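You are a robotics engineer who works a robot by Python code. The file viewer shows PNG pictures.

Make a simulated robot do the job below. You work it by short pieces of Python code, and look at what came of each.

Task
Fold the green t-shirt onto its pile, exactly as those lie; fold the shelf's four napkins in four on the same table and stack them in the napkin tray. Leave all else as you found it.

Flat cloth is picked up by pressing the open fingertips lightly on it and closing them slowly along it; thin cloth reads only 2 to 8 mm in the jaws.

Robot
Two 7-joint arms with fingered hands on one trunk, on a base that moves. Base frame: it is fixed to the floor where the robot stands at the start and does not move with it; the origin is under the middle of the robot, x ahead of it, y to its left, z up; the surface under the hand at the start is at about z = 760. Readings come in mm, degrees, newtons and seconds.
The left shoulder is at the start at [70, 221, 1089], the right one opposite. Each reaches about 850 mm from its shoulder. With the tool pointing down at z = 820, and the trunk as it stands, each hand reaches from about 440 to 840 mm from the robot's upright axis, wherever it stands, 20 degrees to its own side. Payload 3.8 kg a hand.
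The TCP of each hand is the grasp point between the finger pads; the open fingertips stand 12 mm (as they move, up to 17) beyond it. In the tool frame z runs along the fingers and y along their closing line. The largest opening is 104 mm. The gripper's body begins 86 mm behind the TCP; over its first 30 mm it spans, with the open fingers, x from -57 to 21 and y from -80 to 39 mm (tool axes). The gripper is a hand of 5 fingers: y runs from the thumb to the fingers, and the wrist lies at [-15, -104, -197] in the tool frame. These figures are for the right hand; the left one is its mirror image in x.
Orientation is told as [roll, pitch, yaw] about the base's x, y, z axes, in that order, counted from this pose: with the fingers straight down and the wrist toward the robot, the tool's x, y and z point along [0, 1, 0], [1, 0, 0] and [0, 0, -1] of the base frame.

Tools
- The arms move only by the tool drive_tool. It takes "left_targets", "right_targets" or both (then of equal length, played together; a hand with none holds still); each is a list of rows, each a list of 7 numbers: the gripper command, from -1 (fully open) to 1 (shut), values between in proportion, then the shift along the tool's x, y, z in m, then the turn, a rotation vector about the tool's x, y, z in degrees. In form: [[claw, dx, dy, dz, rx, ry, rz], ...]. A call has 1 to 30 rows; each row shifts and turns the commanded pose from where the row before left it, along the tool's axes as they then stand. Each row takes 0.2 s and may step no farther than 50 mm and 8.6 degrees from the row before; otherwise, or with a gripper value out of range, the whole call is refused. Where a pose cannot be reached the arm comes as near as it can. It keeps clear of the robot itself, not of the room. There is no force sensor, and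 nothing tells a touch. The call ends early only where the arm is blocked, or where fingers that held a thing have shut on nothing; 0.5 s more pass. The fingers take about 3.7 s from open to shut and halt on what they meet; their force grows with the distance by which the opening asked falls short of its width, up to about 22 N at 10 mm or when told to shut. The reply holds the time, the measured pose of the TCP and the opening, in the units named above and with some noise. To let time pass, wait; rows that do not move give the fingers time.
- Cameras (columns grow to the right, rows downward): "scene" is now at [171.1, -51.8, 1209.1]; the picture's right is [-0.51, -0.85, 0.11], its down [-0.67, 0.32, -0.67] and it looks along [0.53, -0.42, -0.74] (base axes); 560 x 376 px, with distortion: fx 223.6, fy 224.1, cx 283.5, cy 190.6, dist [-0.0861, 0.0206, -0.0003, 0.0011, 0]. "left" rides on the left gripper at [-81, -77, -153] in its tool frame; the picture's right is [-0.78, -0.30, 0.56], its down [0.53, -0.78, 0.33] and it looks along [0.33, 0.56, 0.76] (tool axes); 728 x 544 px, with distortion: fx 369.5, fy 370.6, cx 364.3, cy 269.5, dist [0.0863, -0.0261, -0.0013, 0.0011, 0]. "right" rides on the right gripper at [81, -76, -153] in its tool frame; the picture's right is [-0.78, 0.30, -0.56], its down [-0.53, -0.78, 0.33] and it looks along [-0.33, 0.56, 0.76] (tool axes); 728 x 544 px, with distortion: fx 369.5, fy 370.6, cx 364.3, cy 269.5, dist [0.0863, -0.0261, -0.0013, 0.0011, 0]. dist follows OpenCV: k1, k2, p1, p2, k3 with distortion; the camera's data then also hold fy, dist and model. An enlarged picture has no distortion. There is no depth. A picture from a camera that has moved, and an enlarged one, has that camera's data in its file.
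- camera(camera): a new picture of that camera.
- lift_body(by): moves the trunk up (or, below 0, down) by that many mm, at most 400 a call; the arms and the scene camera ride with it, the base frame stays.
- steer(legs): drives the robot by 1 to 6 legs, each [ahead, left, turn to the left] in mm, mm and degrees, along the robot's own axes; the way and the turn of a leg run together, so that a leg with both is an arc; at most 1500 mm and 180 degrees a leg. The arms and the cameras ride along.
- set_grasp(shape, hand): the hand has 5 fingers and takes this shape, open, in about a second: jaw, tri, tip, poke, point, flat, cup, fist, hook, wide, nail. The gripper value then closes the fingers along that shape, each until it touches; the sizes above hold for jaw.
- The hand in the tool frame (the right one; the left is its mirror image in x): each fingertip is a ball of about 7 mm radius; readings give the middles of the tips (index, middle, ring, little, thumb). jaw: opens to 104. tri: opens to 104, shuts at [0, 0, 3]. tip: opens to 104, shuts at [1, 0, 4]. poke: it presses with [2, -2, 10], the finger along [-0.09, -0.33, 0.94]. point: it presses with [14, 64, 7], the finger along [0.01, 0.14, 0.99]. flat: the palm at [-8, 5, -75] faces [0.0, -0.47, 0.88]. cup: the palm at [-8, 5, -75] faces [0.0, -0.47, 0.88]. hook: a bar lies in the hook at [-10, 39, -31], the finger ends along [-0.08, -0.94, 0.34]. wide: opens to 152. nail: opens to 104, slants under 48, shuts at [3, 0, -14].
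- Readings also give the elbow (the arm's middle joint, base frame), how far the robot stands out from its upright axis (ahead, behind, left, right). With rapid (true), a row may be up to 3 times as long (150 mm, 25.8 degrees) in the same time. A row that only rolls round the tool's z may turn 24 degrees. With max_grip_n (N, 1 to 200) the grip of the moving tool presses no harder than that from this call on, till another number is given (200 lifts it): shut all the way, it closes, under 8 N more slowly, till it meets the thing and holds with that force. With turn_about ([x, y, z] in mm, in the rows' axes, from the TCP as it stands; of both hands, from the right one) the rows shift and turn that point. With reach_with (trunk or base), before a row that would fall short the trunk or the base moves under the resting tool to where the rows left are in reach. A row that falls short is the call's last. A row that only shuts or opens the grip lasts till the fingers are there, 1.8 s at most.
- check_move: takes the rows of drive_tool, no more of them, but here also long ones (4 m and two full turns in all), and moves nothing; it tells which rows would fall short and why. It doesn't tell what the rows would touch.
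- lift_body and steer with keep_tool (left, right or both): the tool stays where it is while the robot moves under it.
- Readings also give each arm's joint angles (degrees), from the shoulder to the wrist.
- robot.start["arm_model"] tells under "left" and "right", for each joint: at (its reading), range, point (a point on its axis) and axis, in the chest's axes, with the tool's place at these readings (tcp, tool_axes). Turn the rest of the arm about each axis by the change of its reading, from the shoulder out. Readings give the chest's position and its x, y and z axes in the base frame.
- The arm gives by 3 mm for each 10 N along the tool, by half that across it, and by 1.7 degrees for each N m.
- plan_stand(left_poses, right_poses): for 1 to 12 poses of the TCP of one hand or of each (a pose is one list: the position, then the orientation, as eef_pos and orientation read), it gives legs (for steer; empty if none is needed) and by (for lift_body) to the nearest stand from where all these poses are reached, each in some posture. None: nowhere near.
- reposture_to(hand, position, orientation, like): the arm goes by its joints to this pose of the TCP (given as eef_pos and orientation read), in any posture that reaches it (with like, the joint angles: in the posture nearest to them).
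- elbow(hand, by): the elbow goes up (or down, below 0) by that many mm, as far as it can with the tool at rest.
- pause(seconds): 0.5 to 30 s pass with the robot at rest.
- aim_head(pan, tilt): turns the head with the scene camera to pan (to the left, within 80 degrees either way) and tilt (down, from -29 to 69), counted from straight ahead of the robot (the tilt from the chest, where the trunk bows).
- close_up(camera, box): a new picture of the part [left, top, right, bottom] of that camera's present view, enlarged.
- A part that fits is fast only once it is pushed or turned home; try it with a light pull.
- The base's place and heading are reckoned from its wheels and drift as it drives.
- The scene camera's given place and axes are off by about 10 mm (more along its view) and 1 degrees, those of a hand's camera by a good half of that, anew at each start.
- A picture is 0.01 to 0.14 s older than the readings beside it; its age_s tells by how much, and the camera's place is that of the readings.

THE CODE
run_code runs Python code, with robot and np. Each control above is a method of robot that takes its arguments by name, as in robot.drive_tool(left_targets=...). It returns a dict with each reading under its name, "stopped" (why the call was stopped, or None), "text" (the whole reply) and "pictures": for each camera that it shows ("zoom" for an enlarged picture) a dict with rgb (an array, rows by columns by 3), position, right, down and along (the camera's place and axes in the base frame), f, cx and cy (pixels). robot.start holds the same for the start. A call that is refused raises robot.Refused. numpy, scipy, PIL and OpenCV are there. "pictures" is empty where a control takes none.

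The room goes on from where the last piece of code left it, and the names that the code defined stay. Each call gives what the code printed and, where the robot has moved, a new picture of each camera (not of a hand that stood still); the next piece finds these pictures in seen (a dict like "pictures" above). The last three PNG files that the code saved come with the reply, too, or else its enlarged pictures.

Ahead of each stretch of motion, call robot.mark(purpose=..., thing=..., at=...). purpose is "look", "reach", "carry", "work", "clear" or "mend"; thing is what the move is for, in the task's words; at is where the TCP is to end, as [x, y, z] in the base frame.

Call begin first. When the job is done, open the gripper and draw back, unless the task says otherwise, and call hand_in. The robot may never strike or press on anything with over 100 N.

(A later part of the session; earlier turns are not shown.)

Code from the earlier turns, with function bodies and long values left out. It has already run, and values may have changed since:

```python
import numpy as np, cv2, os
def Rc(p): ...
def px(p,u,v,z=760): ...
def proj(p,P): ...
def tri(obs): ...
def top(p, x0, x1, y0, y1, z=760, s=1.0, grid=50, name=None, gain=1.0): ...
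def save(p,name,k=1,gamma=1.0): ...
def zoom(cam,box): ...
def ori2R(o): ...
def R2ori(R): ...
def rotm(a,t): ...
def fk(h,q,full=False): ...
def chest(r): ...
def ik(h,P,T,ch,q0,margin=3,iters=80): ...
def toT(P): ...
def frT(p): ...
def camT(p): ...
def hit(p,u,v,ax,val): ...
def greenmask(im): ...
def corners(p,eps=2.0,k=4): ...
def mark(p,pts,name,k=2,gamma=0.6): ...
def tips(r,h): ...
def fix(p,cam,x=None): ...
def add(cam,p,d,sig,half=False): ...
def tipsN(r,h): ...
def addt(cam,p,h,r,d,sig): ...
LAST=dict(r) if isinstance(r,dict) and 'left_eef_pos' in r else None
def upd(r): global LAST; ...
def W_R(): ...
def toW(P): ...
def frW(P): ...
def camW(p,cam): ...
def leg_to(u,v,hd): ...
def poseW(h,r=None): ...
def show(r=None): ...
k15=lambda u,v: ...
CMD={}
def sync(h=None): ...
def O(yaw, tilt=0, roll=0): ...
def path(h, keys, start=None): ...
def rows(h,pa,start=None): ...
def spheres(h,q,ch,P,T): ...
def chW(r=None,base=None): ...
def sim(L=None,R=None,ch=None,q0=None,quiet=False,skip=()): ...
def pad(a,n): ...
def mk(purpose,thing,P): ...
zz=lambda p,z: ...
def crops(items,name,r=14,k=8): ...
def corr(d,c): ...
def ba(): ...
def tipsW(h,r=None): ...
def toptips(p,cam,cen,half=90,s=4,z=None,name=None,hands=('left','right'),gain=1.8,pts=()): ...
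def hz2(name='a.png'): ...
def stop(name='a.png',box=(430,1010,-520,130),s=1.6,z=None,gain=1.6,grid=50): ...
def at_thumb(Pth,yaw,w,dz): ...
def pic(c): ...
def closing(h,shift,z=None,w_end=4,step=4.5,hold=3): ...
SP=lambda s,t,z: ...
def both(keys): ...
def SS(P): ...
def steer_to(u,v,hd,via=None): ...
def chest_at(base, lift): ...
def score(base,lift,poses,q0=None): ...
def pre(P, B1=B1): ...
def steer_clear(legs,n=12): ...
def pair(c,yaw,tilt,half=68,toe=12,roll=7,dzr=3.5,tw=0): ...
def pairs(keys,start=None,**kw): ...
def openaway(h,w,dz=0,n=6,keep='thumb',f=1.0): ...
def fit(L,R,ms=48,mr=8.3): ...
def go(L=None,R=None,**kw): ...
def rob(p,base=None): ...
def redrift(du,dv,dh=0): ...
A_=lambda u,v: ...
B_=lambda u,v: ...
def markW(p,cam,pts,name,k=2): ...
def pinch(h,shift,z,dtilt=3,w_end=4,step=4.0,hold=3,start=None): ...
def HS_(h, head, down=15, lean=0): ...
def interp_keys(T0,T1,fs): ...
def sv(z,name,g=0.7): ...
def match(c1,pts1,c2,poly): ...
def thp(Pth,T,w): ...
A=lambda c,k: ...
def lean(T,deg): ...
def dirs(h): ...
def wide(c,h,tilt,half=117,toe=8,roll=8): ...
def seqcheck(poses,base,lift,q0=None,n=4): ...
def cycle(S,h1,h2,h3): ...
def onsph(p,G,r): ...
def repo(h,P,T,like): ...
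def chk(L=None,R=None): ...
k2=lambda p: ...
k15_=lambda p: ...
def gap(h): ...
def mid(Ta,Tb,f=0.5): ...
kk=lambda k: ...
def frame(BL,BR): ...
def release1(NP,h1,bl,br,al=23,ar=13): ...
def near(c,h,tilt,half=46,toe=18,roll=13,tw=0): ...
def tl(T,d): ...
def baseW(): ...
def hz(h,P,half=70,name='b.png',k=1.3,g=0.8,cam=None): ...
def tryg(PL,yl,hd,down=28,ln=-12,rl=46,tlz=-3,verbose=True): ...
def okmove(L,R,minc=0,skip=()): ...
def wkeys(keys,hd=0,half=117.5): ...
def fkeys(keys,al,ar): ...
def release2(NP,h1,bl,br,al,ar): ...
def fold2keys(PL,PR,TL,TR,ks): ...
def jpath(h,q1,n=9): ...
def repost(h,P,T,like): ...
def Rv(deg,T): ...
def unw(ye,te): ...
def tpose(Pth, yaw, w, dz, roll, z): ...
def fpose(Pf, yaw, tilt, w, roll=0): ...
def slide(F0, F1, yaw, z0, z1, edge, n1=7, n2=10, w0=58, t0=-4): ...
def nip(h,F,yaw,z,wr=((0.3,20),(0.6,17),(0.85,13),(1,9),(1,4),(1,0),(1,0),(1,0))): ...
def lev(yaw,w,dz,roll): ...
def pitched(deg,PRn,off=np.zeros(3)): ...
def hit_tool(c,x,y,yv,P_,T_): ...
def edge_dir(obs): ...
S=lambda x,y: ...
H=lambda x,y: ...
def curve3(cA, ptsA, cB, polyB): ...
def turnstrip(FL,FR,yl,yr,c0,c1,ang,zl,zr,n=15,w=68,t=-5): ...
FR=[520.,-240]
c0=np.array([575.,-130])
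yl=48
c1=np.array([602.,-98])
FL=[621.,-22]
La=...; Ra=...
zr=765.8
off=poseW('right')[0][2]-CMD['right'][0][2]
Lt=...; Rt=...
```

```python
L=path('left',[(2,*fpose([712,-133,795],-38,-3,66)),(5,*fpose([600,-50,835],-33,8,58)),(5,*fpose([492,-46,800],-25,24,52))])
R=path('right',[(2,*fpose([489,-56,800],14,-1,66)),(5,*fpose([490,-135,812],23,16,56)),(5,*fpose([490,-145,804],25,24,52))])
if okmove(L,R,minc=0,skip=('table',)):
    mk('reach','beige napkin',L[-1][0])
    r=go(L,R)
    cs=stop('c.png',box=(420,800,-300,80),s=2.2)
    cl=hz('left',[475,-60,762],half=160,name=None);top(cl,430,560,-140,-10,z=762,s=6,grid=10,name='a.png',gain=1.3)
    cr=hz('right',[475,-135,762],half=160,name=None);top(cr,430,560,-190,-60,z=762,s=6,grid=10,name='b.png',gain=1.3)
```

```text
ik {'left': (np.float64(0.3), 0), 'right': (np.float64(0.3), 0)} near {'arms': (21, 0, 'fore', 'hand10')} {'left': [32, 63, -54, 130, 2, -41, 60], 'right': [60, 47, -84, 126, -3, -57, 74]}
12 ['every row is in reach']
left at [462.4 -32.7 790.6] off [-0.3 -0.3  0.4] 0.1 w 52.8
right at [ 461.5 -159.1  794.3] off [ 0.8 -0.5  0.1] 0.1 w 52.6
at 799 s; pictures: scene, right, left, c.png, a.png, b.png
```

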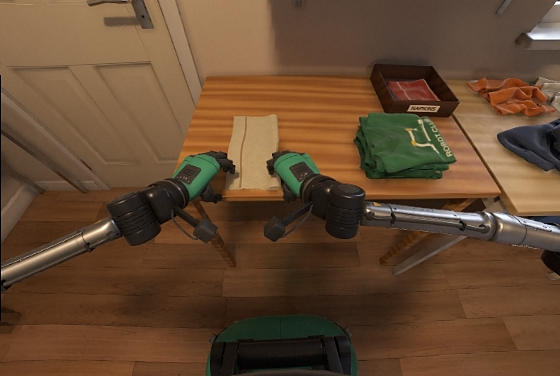

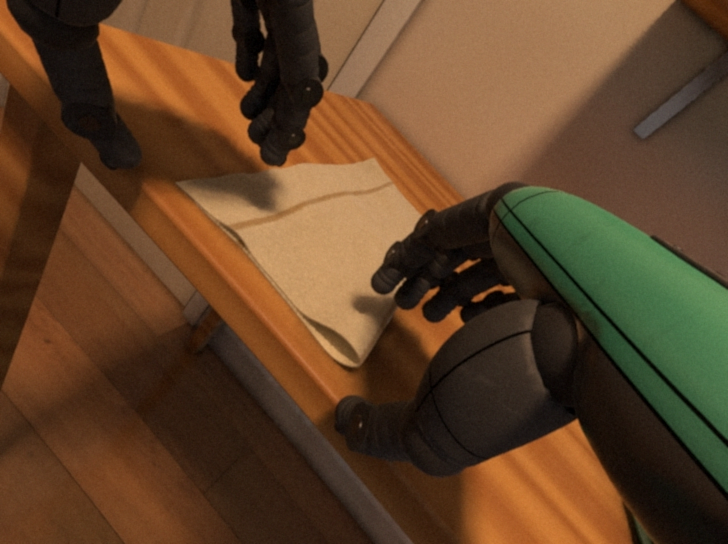

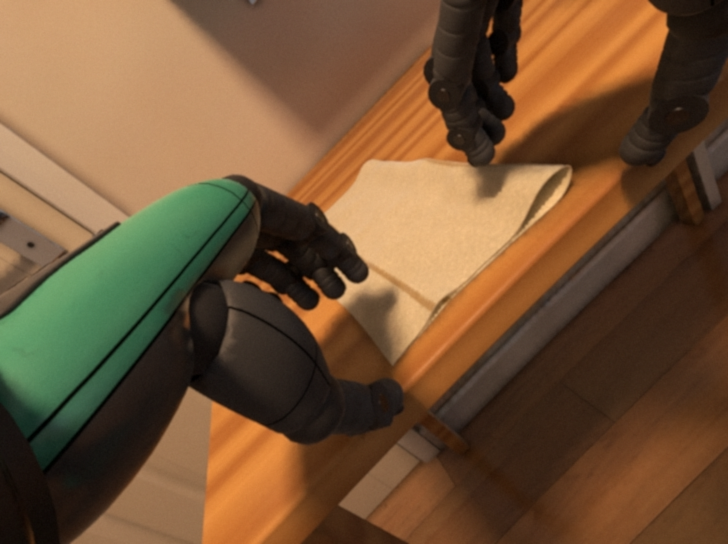

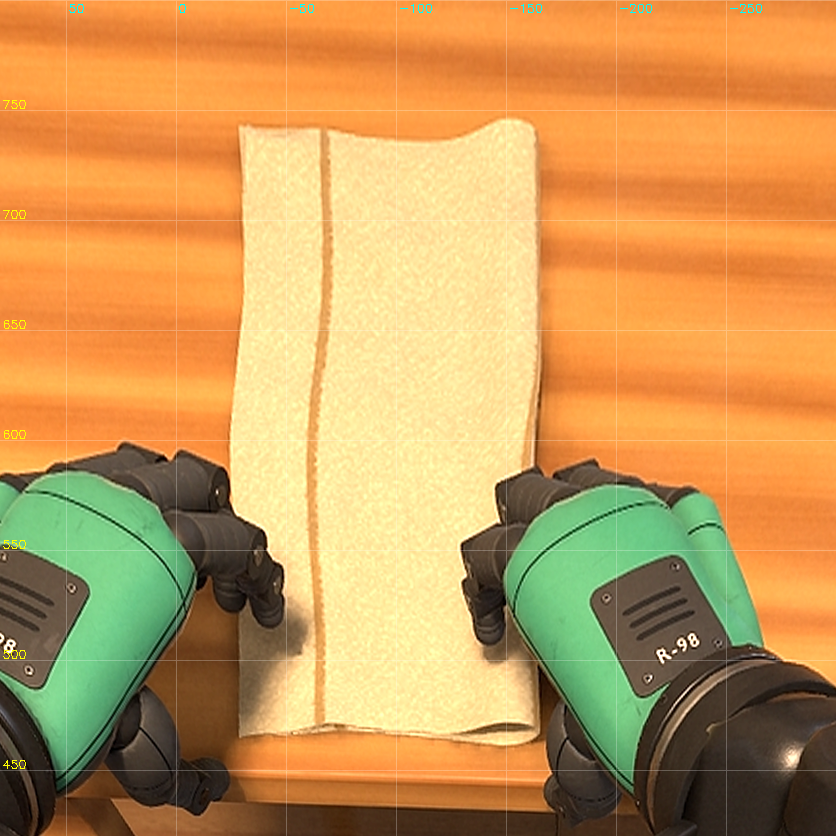

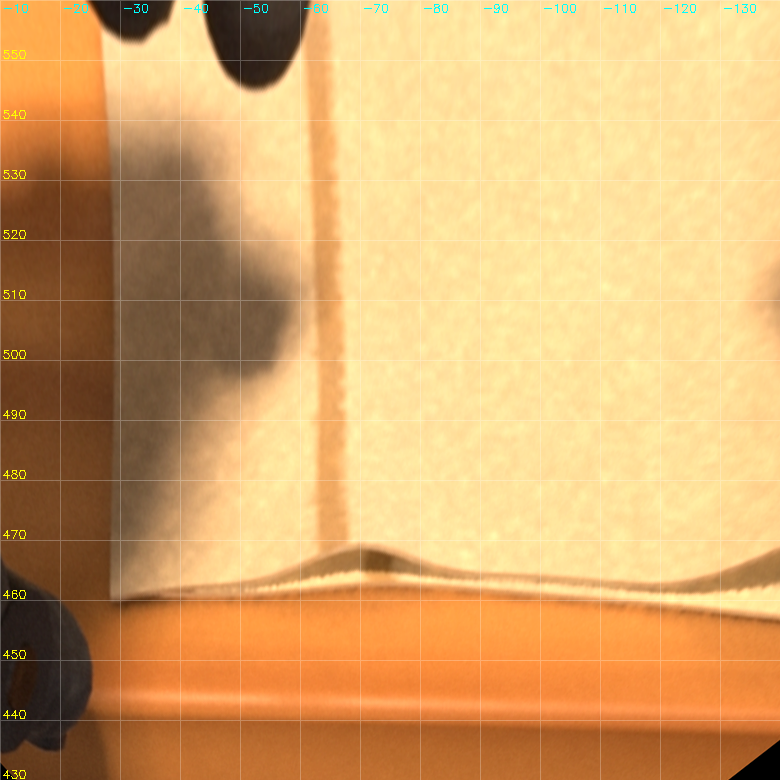

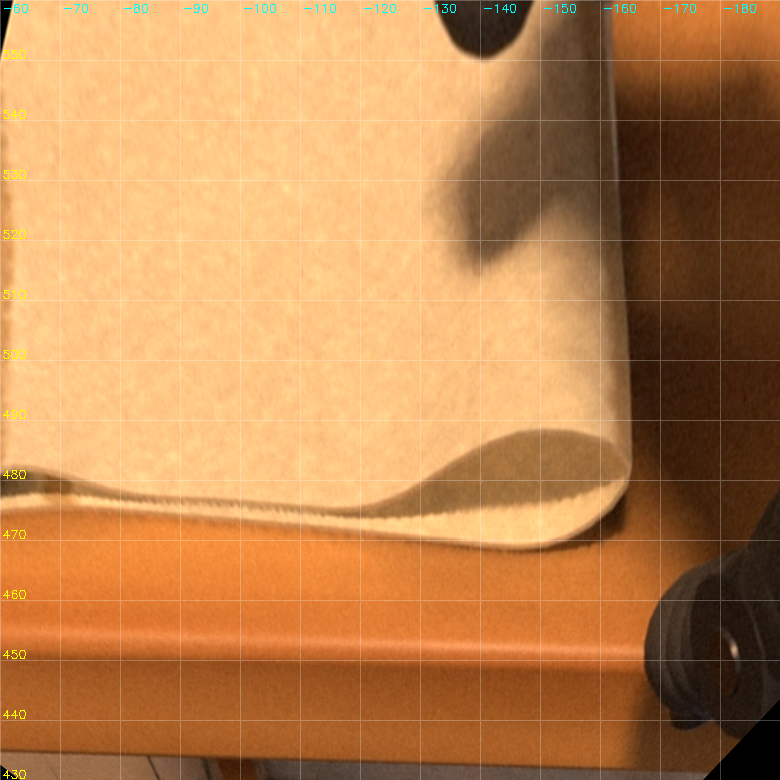

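```python
FL=np.array([489.,-50]);FR=np.array([487.,-144])
L=path('left',[(2,*fpose([*FL,778],-25,27,54)),(2,*fpose([*FL,763],-25,27,54))]);R=path('right',[(2,*fpose([*FR,783],25,27,56)),(2,*fpose([*FR,768],25,27,56))])
mk('work','beige napkin',L[-1][0])
r=go(L,R);ol,or_=[poseW(h)[0][2]-CMD[h][0][2] for h in ('left','right')]
zl=763+np.clip(ol-3.0,-3,2);zr=768+np.clip(or_-3.0,-3,2);print(zl,zr)
EL=np.array([452.,-50]);ER=np.array([450.,-144])
L=[fpose([*FL,zl],-25,27,54)];R=[fpose([*FR,zr],25,27,56)]
for f in np.linspace(0,1,10)[1:]:
    L.append(fpose([*(FL+(EL-FL)*f),zl-0.8*f],-25,27+10*f,54-30*f));R.append(fpose([*(FR+(ER-FR)*f),zr-0.8*f],25,27+10*f,56-32*f))
if okmove(L,R,minc=0,skip=('table',)):
    r=go(L,R)
    print(tipsW('left').round(1),tipsW('right').round(1))
    cl=hz('left',CMD['left'][0],half=130,name='a.png');cr=hz('right',CMD['right'][0],half=130,name='b.png')
    cz=hz('scene',[450,-97,760],half=55,name='c.png',k=2,g=0.8)
```

```text
left at [459.4 -36.6 754.2] off [-0.  -0.4  3.1] 0.3 w 54.4
right at [ 457.4 -158.   758.9] off [0.8 0.1 3.3] 0.6 w 56.0
763.1204448394233 768.2744353391628
ik {'left': (np.float64(0.3), 2), 'right': (np.float64(0.2), 1)} near {} {'left': [7, 57, -44, 126, -41, -30, 83], 'right': [46, 47, -86, 123, -38, -53, 90]}
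10 ['every row is in reach']
left at [435.9 -42.6 757.1] off [ 0.3 -0.3  3.2] 0.2 w 26.8
right at [ 434.5 -152.1  761.7] off [ 0.9 -0.4  2.6] 0.5 w 28.2
[[448.1 -55.5 765. ]
 [457.1 -41.1 767. ]
 [458.1 -23.7 766.6]
 [460.   -6.6 777.9]
 [427.5 -39.3 750.1]] [[ 450.5 -138.7  771.4]
 [ 458.1 -153.9  772.5]
 [ 459.9 -170.8  773.4]
 [ 460.1 -187.9  783.7]
 [ 422.5 -158.2  749.4]]
at 804 s; pictures: scene, right, left, a.png, b.png, c.png
```

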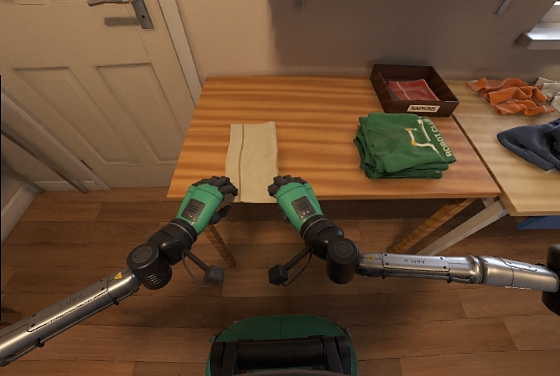

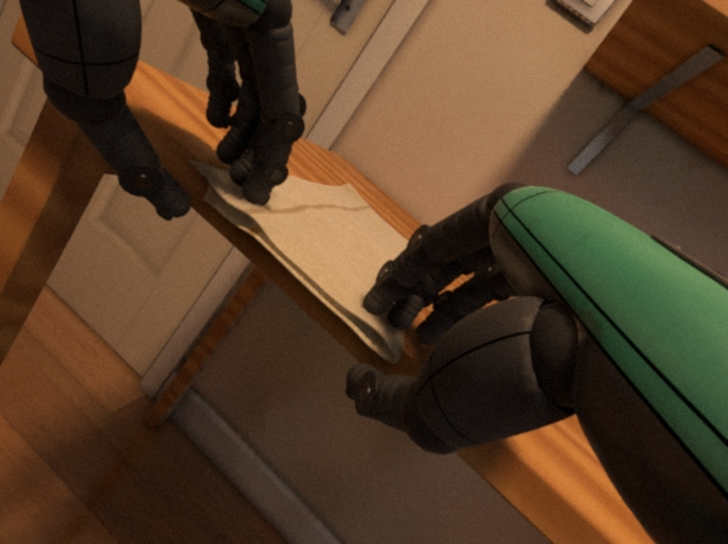

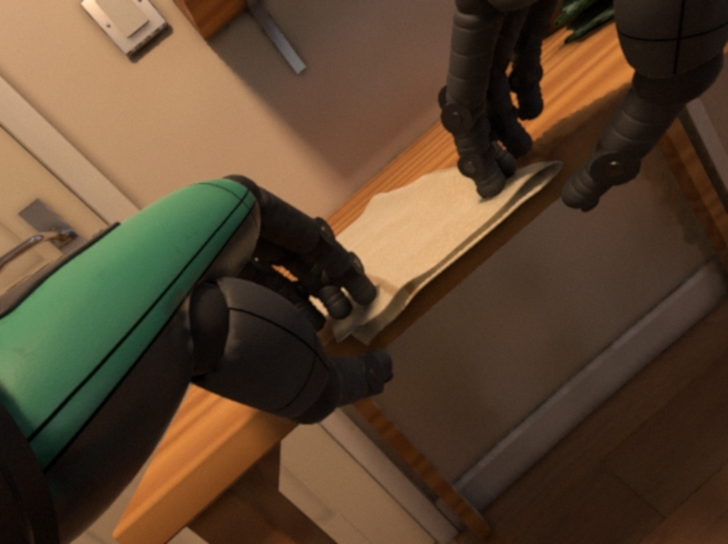

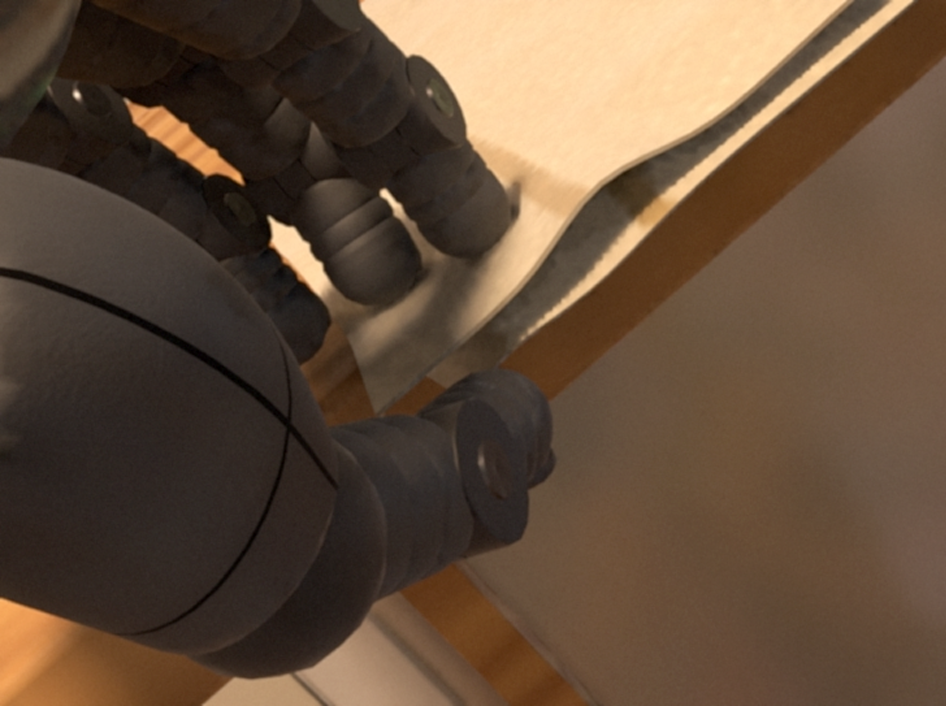

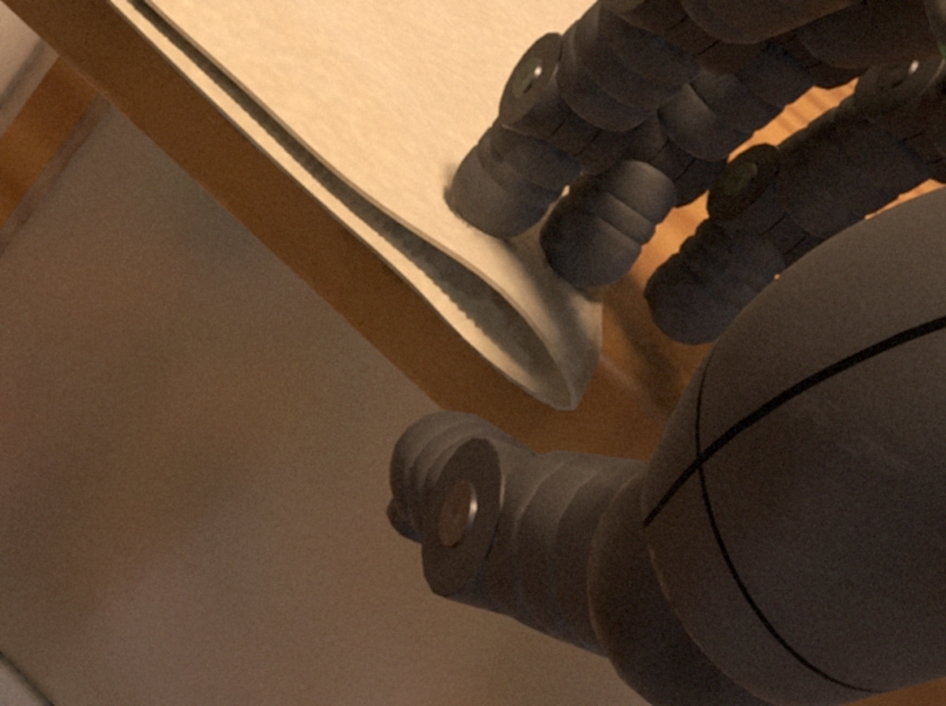

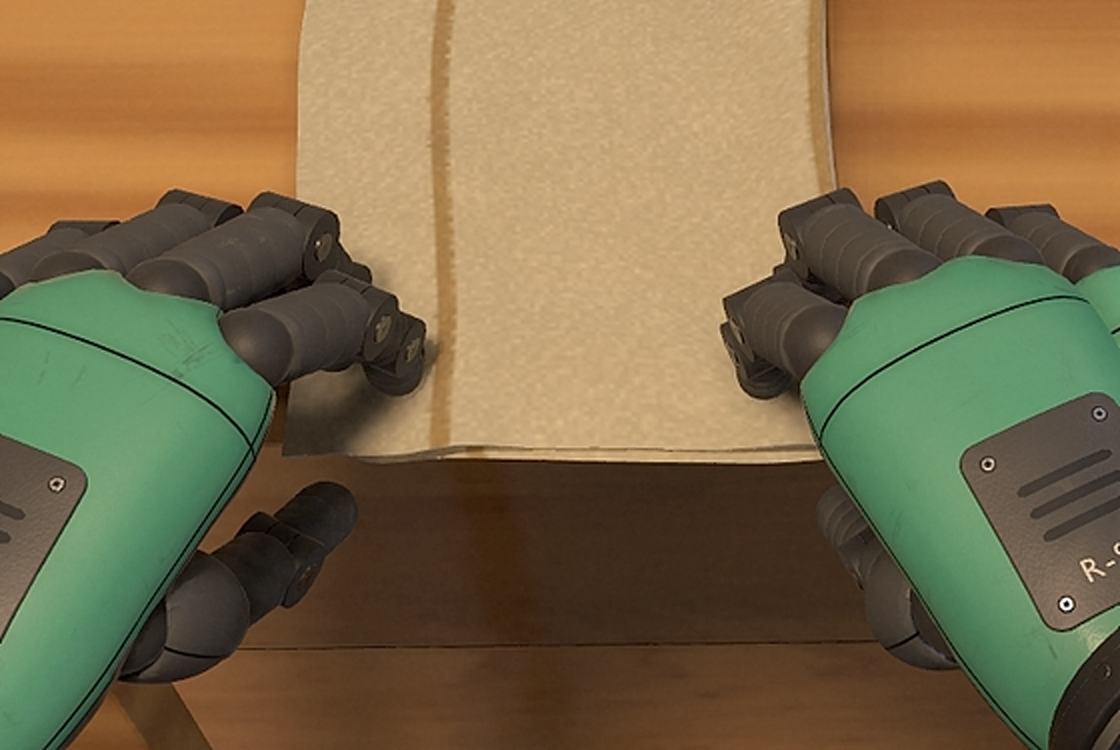

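```python
print(np.array(LAST['left_fingertips']))
zl1=zl-0.8;zr1=zr-0.8
L=[fpose([452,-51,zl1+6],-25,39,26),fpose([452.5,-57,zl1+6],-24,41,26),fpose([452.5,-57,zl1],-24,42,26),fpose([452.5,-57,zl1],-24,42,26)]
R=[fpose([450,-144,zr1],25,37+5*f,24+2*f) for f in (0.3,0.6,1,1)]
seq=((0.3,24),(0.6,20),(0.85,16),(1,12),(1,8),(1,4),(1,0),(1,0),(1,0))
L+=[fpose([452.5-9*f,-57,zl1+1.7*f],-24,42+4*f,w) for f,w in seq];R+=[fpose([450-9*f,-144,zr1+1.7*f],25,42+4*f,w) for f,w in seq]
L+=path('left',[(2,L[-1][0]+[0,0,16],None,0),(3,L[-1][0]+[7,0,48],O(-23,40,-3),0)],start=L[-1])
R+=path('right',[(2,R[-1][0]+[0,0,16],None,0),(3,R[-1][0]+[8,0,46],O(23,40,3),0)],start=R[-1])
if okmove(L,R,minc=0,skip=('table',)):
    r=go(L,R,max_grip_n=18)
    print(gap('left'),gap('right'),np.array(LAST['left_fingertips']),np.array(LAST['right_fingertips']))
    cl=hz('left',CMD['left'][0]+[0,-20,-10],half=170,name='a.png',g=0.65);cr=hz('right',CMD['right'][0]+[0,40,-10],half=200,name='b.png',g=0.65)
    cs=stop('c.png',box=(420,800,-300,80),s=2.2)
```

```text
[[ -6.5  17.9   3.7]
 [ 10.4  20.7   3.3]
 [ 26.6  15.4  -0.3]
 [ 42.9  17.8 -12.6]
 [ -0.5 -11.4   0.1]]
ik {'left': (np.float64(0.3), 13), 'right': (np.float64(0.3), 0)} near {} {'left': [10, 59, -43, 133, -34, -33, 81], 'right': [49, 49, -84, 129, -34, -55, 89]}
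18 ['every row is in reach']
left at [443.6 -53.6 810. ] off [0.6 0.  0.5] 0.1 w 6.8
right at [ 442.7 -148.2  812. ] off [ 1.1 -0.8 -0.7] 0.2 w 6.2
[15.3 15.8] [13.5 15.2] [[ -5.5  12.2   4.1]
 [ 10.4   8.4   2.3]
 [ 27.2   5.7   0.8]
 [ 42.8   8.1 -11.9]
 [ -1.3  -2.1   0.7]] [[  5.7  10.6   3.8]
 [-11.    7.4   2.1]
 [-26.8   6.7  -1.1]
 [-41.6   6.5 -12.3]
 [  1.2  -1.3  -0.6]]
at 810 s; pictures: scene, right, left, a.png, b.png, c.png
```

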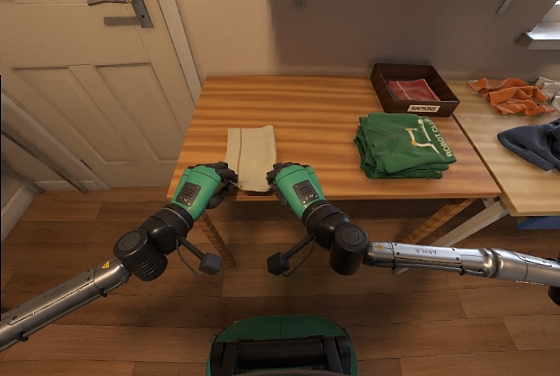

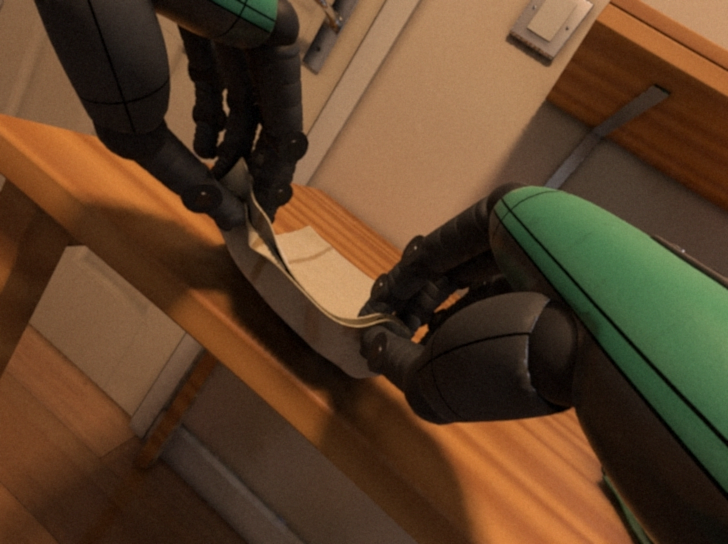

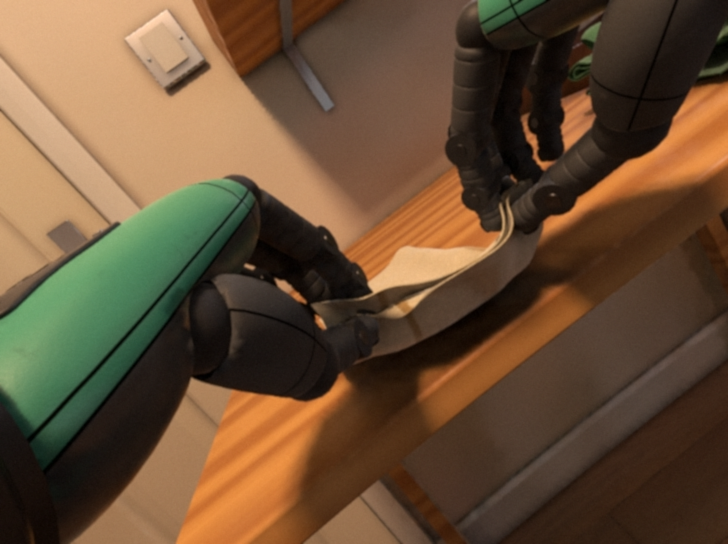

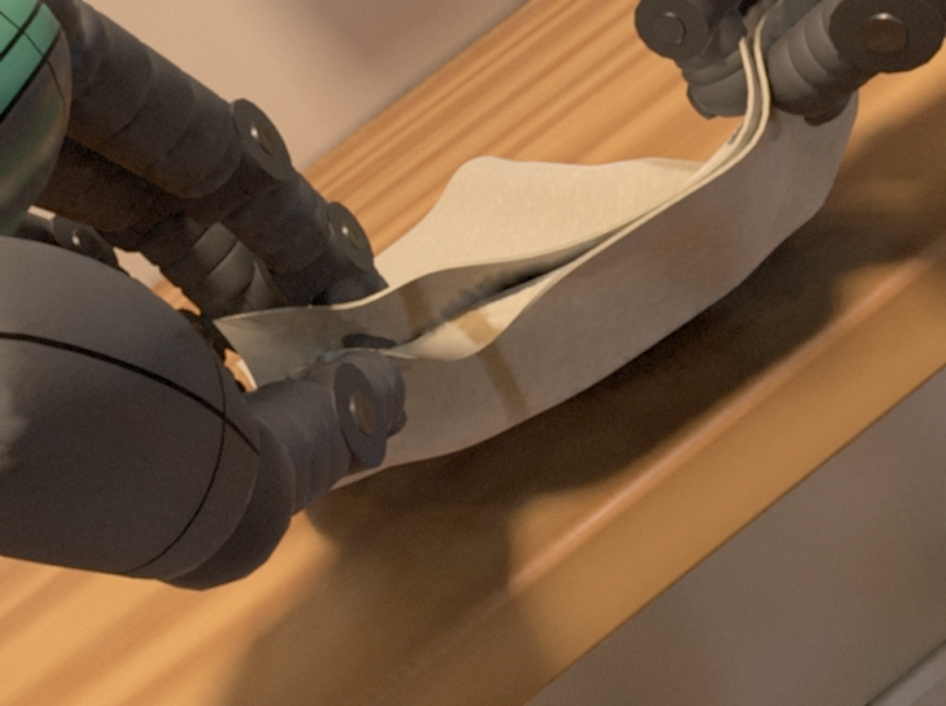

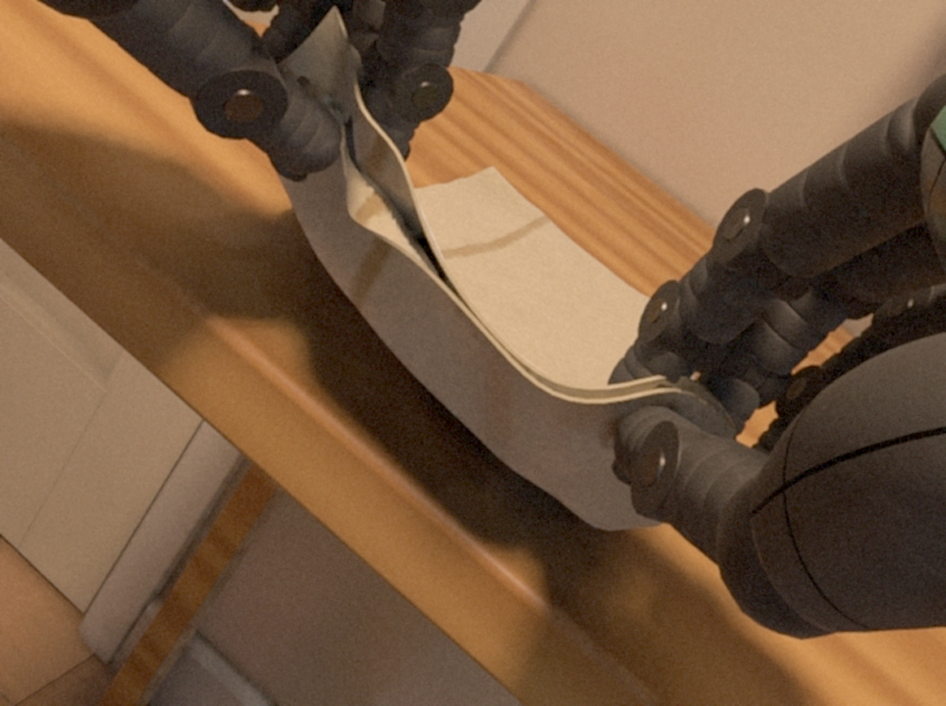

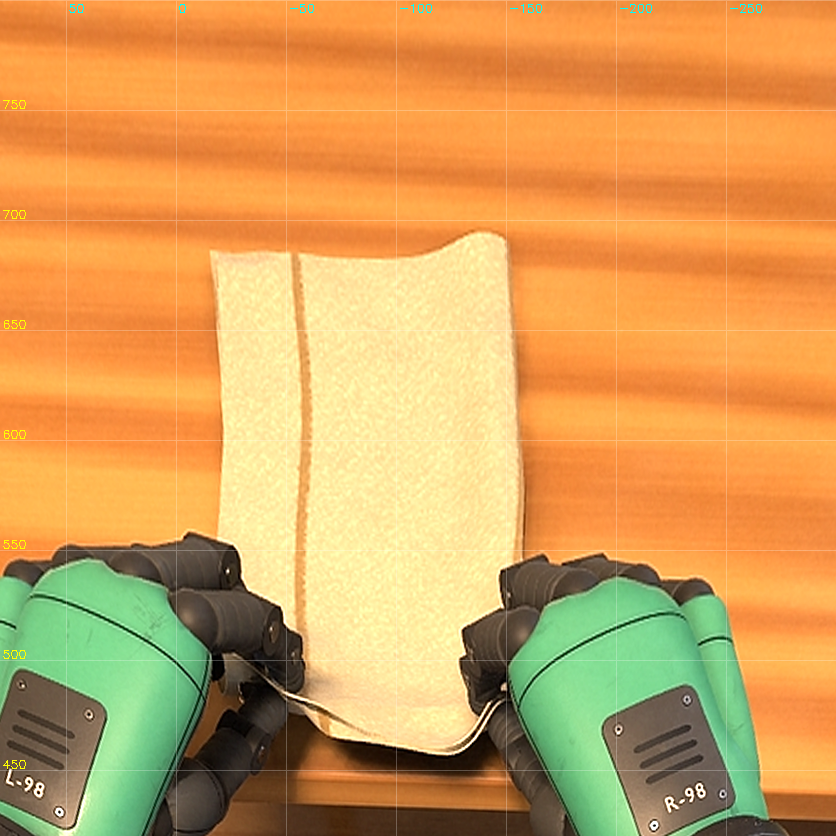

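```python
import inspect
print(CMD)
stop('c.png',box=(380,760,-300,80),s=2.3)
```

```text
{'left': [array([442.98045666, -53.6520836 , 809.54296149]), array([[ 0.42116226,  0.70514763,  0.57042894],
       [ 0.90609879, -0.29931741, -0.29898843],
       [-0.04009167,  0.64278761, -0.76499461]]), np.float64(0.0)], 'right': [array([ 441.54003112, -147.47864062,  812.69695199]), array([[-0.42116226,  0.70514763,  0.57042894],
       [ 0.90609879,  0.29931741,  0.29898843],
       [ 0.04009167,  0.64278761, -0.76499461]]), np.float64(0.0)]}
at 814 s; pictures: c.png
```

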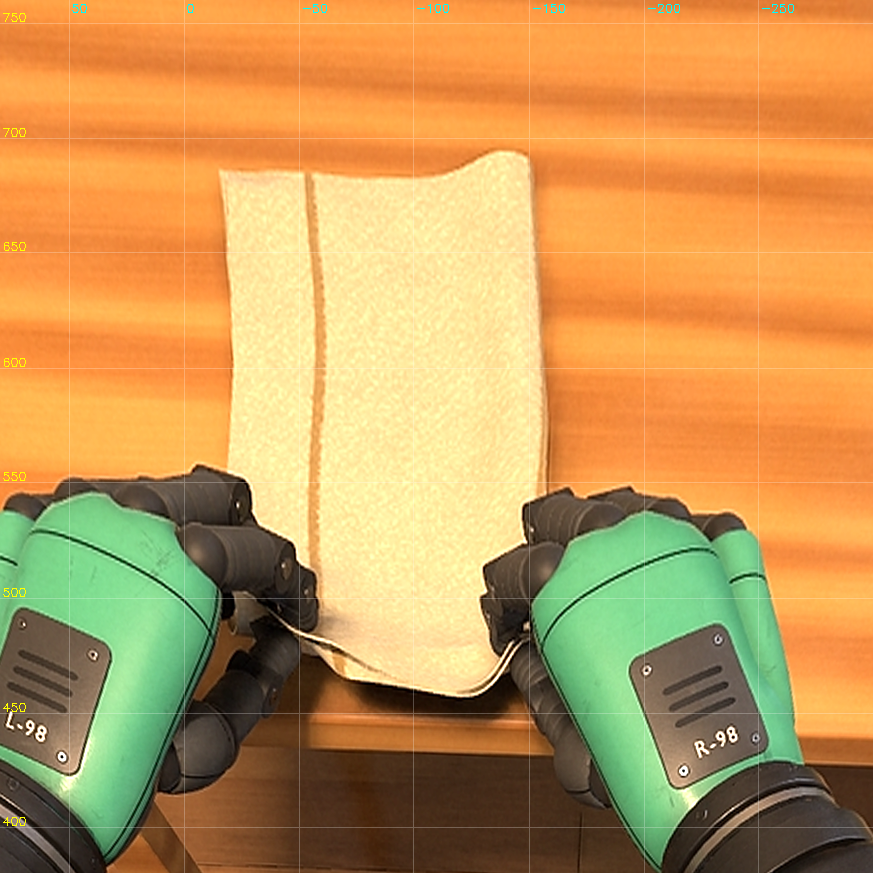

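```python
def flipkeys(keys,h=2.5,start=None):
    kl=[];kr=[]
    for n,c,t,half,toe,roll in keys:
        a,b=near(c,h,t,half=half,toe=toe,roll=roll);kl.append((n,a[0],a[1],0));kr.append((n,b[0],b[1],0))
    return path('left',kl),path('right',kr)
K=[(2,[478,-99,845],34,48,22,6),(2,[520,-97,870],26,48,21,9),(2,[565,-94,868],17,48,20,11),(2,[608,-91,840],9,48,19,13),(2,[640,-89,806],2,48,18,13),(2,[652,-88,789],-2,48,18,13)]
L,R=flipkeys(K)
print(okmove(L,R,skip=('table',)))
for h,p in (('left',L[-1]),('right',R[-1])):
    P,T,w=p
    tips=np.array([[6,7,4],[-11,7,4],[-27,8,0],[-42,10,-12],[0,-8,3]],float)
    if h=='left': tips[:,0]*=-1
    print(h,(P+tips@T.T).round(1))
hz('left',poseW('left')[0],110,'a.png');hz('right',poseW('right')[0],110,'b.png')
```

```text
ik {'left': (np.float64(0.0), 11), 'right': (np.float64(0.1), 7)} near {'arms': (9, 11, 'hand10', 'hand10')} {'left': [69, 31, -61, 72, 61, -55, 23], 'right': [84, 17, -84, 61, 71, -46, 29]}
12 ['every row is in reach']
True
left [[ 6.548e+02 -4.840e+01  7.862e+02]
 [ 6.591e+02 -3.240e+01  7.824e+02]
 [ 6.644e+02 -1.680e+01  7.827e+02]
 [ 6.713e+02 -7.000e-01  7.909e+02]
 [ 6.419e+02 -3.850e+01  7.864e+02]]
right [[ 658.2 -127.2  788.7]
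 [ 663.9 -142.8  784.9]
 [ 670.6 -157.9  785.2]
 [ 678.8 -173.3  793.4]
 [ 646.3 -138.2  788.9]]
at 820 s; pictures: scene, a.png, b.png
```

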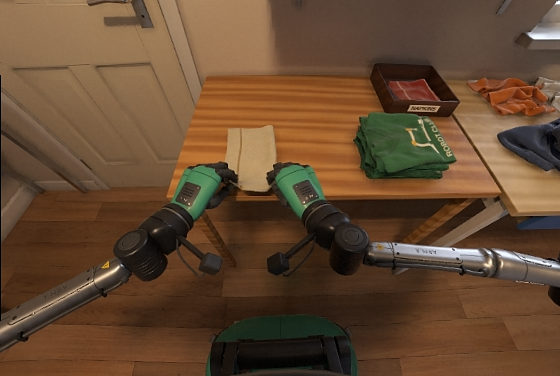

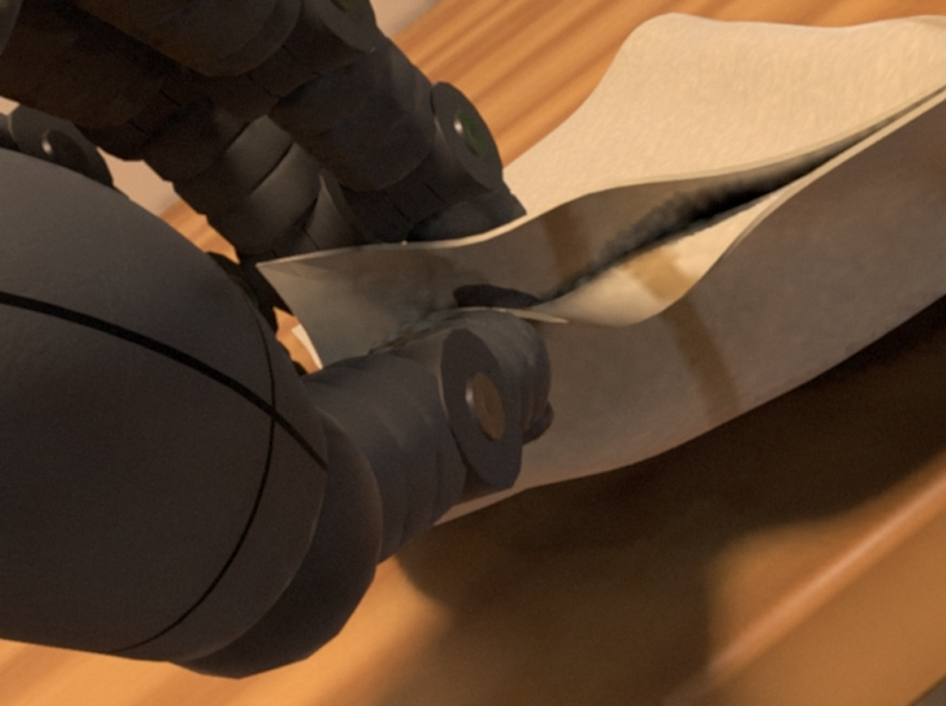

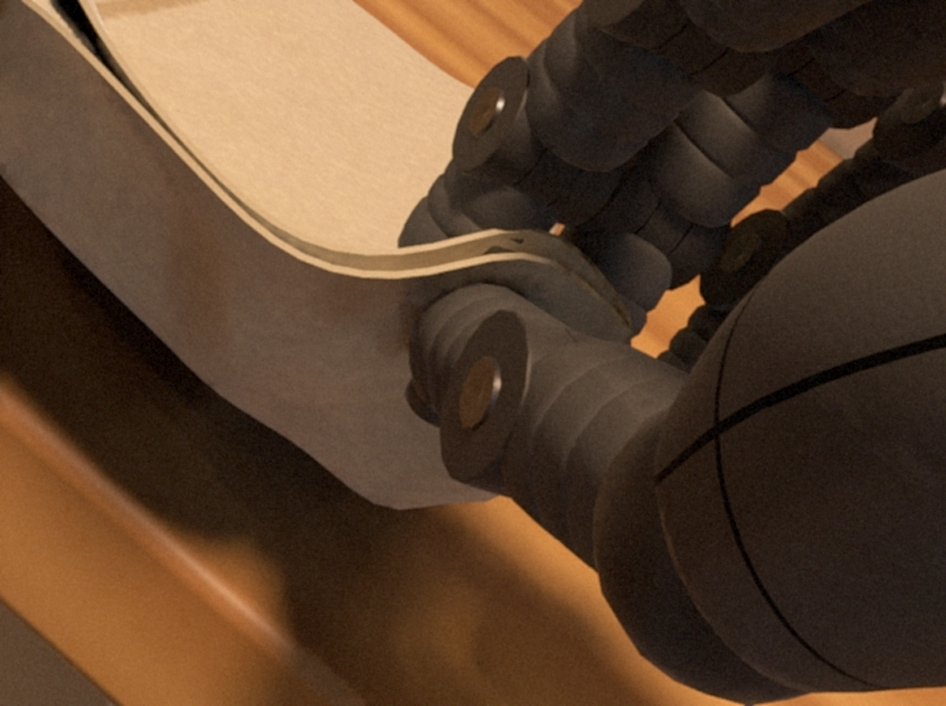

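```python
K=[(2,[478,-99,845],34,48,23,6),(2,[520,-97,870],26,48,23,9),(2,[565,-94,868],17,48,22,11),(2,[608,-91,840],9,48,22,13),(2,[638,-89,808],2,48,21,13),(2,[651,-88,790],-2,48,21,13)]
L,R=flipkeys(K)
if okmove(L,R,minc=8,skip=('table',)):
    mk('work','beige napkin',[651,-88,790]);go(L,R)
print(gap('left'),gap('right'))
stop('c.png',box=(480,780,-250,60),s=2.8)
hz('left',poseW('left')[0],170,'a.png');hz('right',poseW('right')[0],170,'b.png')
```

```text
ik {'left': (np.float64(0.1), 2), 'right': (np.float64(0.1), 6)} near {'arms': (18, 11, 'hand10', 'hand10')} {'left': [71, 32, -63, 71, 65, -54, 19], 'right': [86, 17, -86, 60, 76, -45, 24]}
12 ['every row is in reach']
left at [650.  -40.1 790.2] off [ 1.1 -0.1  0.2] 0.1 w 6.2
right at [ 654.2 -136.5  791.8] off [ 1.1 -0.6 -0.7] 0.2 w 5.2
[13.6 15.8] [13.5 14.8]
at 829 s; pictures: scene, right, left, c.png, a.png, b.png
```

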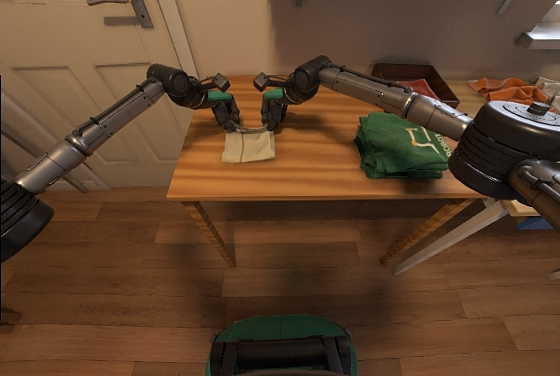

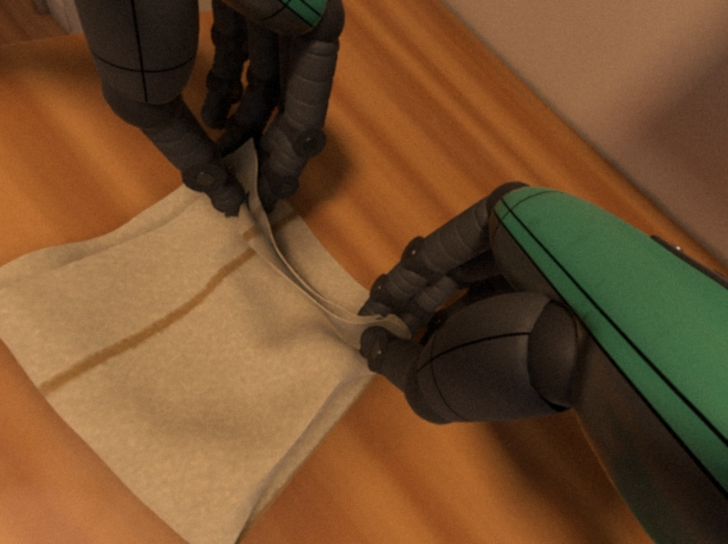

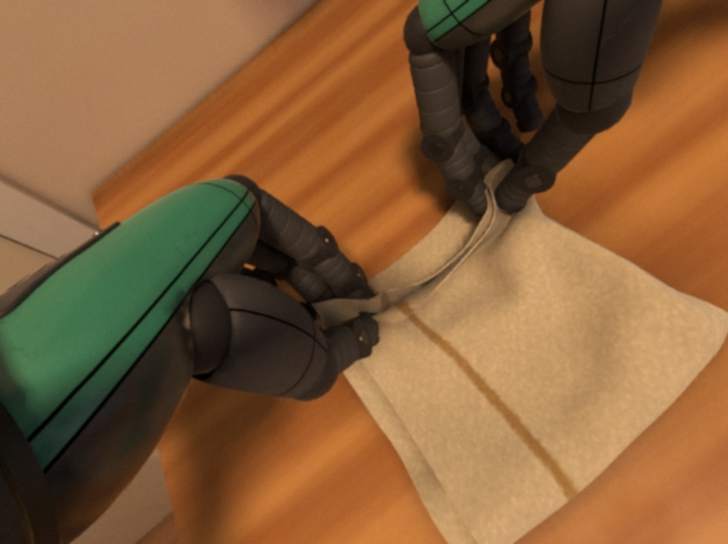

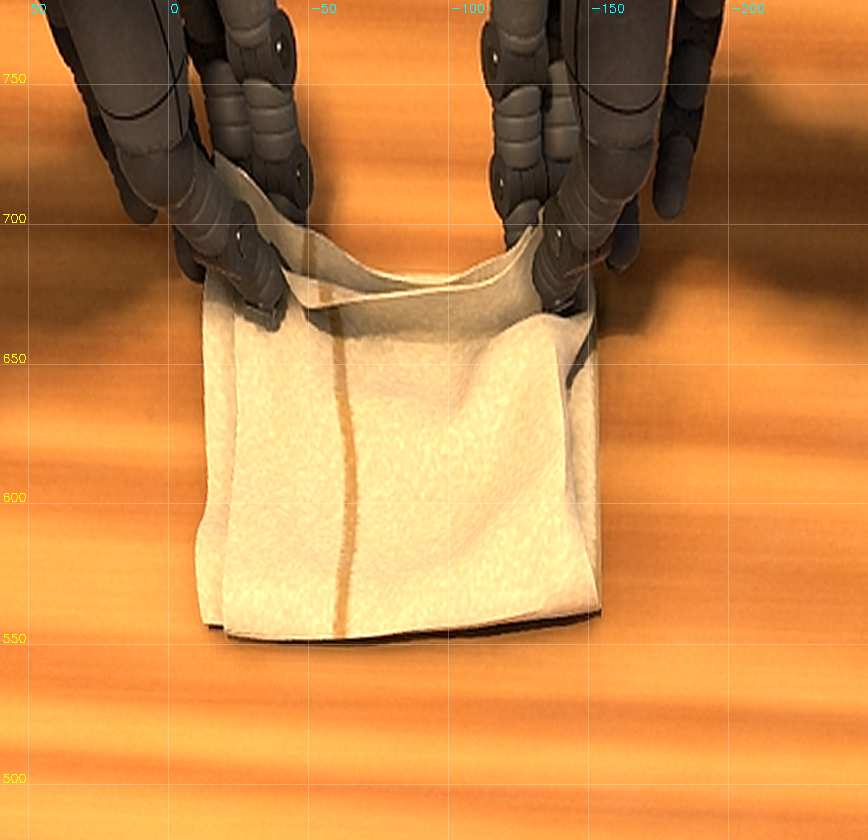

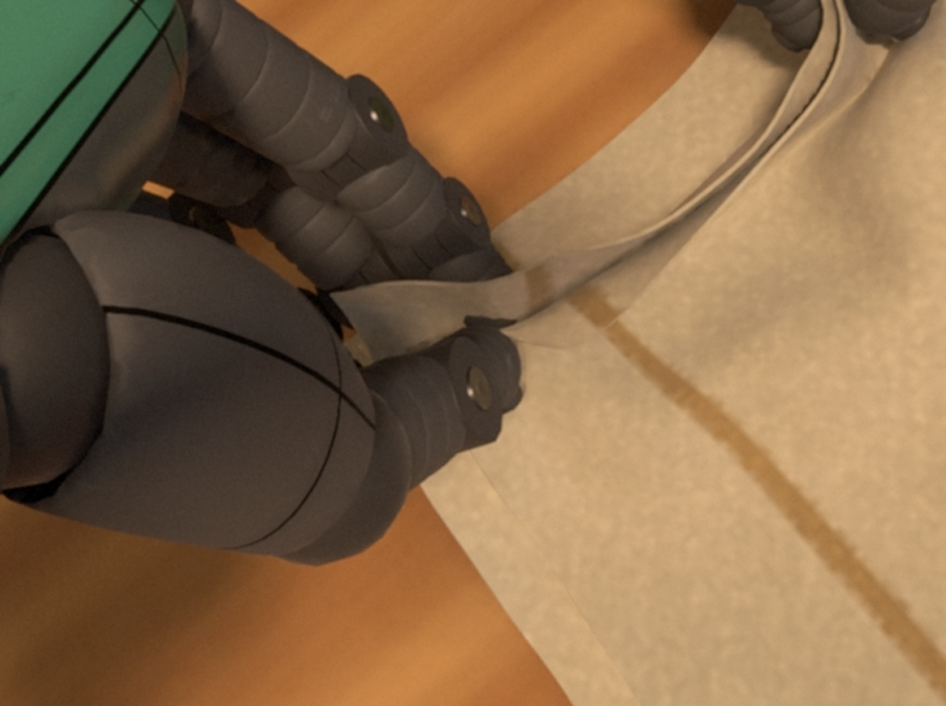

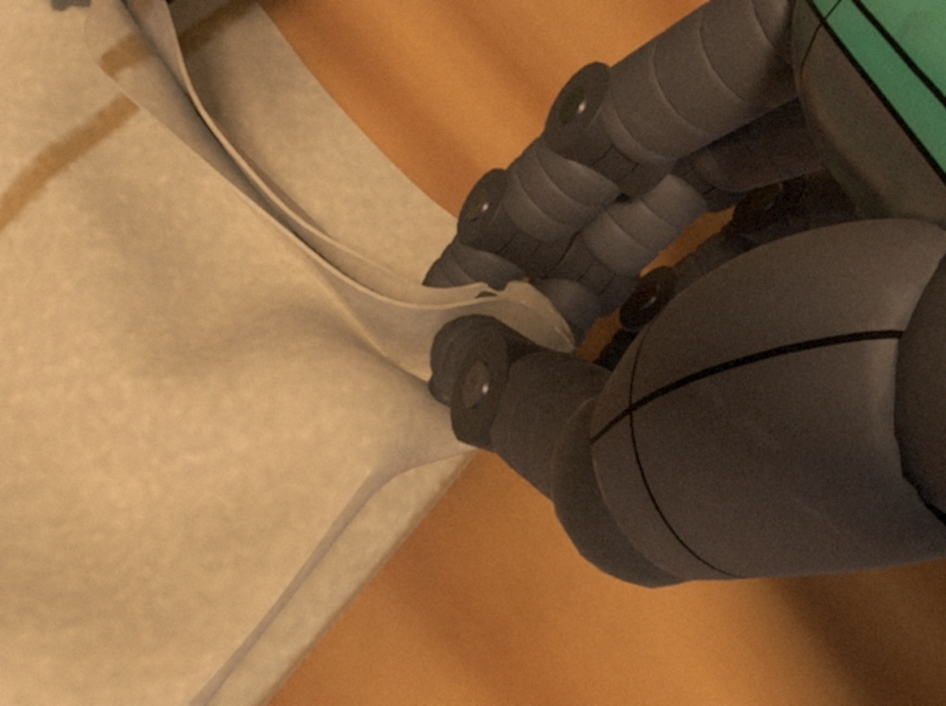

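```python
cl=camW(pic('left'),'left');cr=camW(pic('right'),'right')
for p in [(405,270),(430,235),(455,205)]: print('far edge L',hit(cl,*p,2,763).round(1))
for p in [(295,215),(325,255),(365,290)]: print('far edge R',hit(cr,*p,2,763).round(1))
print('left side',hit(cl,345,375,2,765).round(1),hit(cl,400,450,2,765).round(1))
print('right side',hit(cr,372,378,2,763).round(1),hit(cr,300,460,2,763).round(1))
print('inner corner',tri([(cl,316,302),(cr,252,138)]))
print('stripe end inner',tri([(cl,387,293),(cr,257,213)]))
print(tipsW('left').round(1),tipsW('right').round(1))
```

```text
far edge L [673. -78. 763.]
far edge L [ 679. -103.  763.]
far edge L [ 684. -127.  763.]
far edge R [686. -52. 763.]
far edge R [682. -82. 763.]
far edge R [ 686. -113.  763.]
left side [648. -14. 765.] [602. -15. 765.]
right side [ 652. -150.  763.] [ 601. -150.  763.]
inner corner (array([663. , -32.7, 817.4]), [1.9, 1.9])
stripe end inner (array([645.5, -59.3, 808.6]), [0.5, 0.5])
[[ 6.584e+02 -4.830e+01  7.868e+02]
 [ 6.608e+02 -3.360e+01  7.853e+02]
 [ 6.632e+02 -1.730e+01  7.822e+02]
 [ 6.718e+02 -6.000e-01  7.918e+02]
 [ 6.475e+02 -4.080e+01  7.899e+02]] [[ 660.6 -126.2  787.9]
 [ 665.1 -142.1  787.7]
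 [ 670.8 -158.   786.6]
 [ 677.1 -173.8  794. ]
 [ 652.6 -136.   792.7]]
at 829 s; pictures: none, as the robot has not moved
```

```python
TL=O(2.5-21,-2,-11);TR=O(2.5+21,-2,11)
L=path('left',[(2,[653,-40,782],TL,0),(3,[657,-40,779],O(-18,-3,-9),20),(4,[700,-38,778],O(-18,-1,-8),24),(2,[708,-30,806],O(-18,6,-8),28),(3,[660,20,880],O(-16,14,-6),30),(5,[470,85,955],O(-12,25,-4),36)])
R=path('right',[(2,[657,-141,786],TR,0),(3,[661,-141,784],O(23,-3,9),20),(4,[704,-141,783],O(23,-1,8),24),(2,[712,-146,811],O(22,6,8),28),(3,[665,-140,850],O(16,4,5),40),(5,[560,-92,830],O(5,-2,2),56)])
if okmove(L,R,minc=5,skip=('table',)):
    mk('work','beige napkin',[704,-141,783]);go(L[:9],R[:9])
    mk('clear','beige napkin',[560,-92,830]);go(L[9:],R[9:])
stop('c.png',box=(480,780,-250,60),s=2.8)
hz('right',[615,-85,768],230,'b.png')
```

```text
ik {'left': (np.float64(2.2), 19), 'right': (np.float64(0.3), 5)} near {'arms': (-4, 5, 'hand10', 'hand10')} {'left': [56, 96, -51, 141, 39, -36, 64], 'right': [94, 16, -94, 88, 50, -70, 76]}
20 ['every row is in reach']
NOT RUN
at 829 s; pictures: scene, c.png, b.png
```

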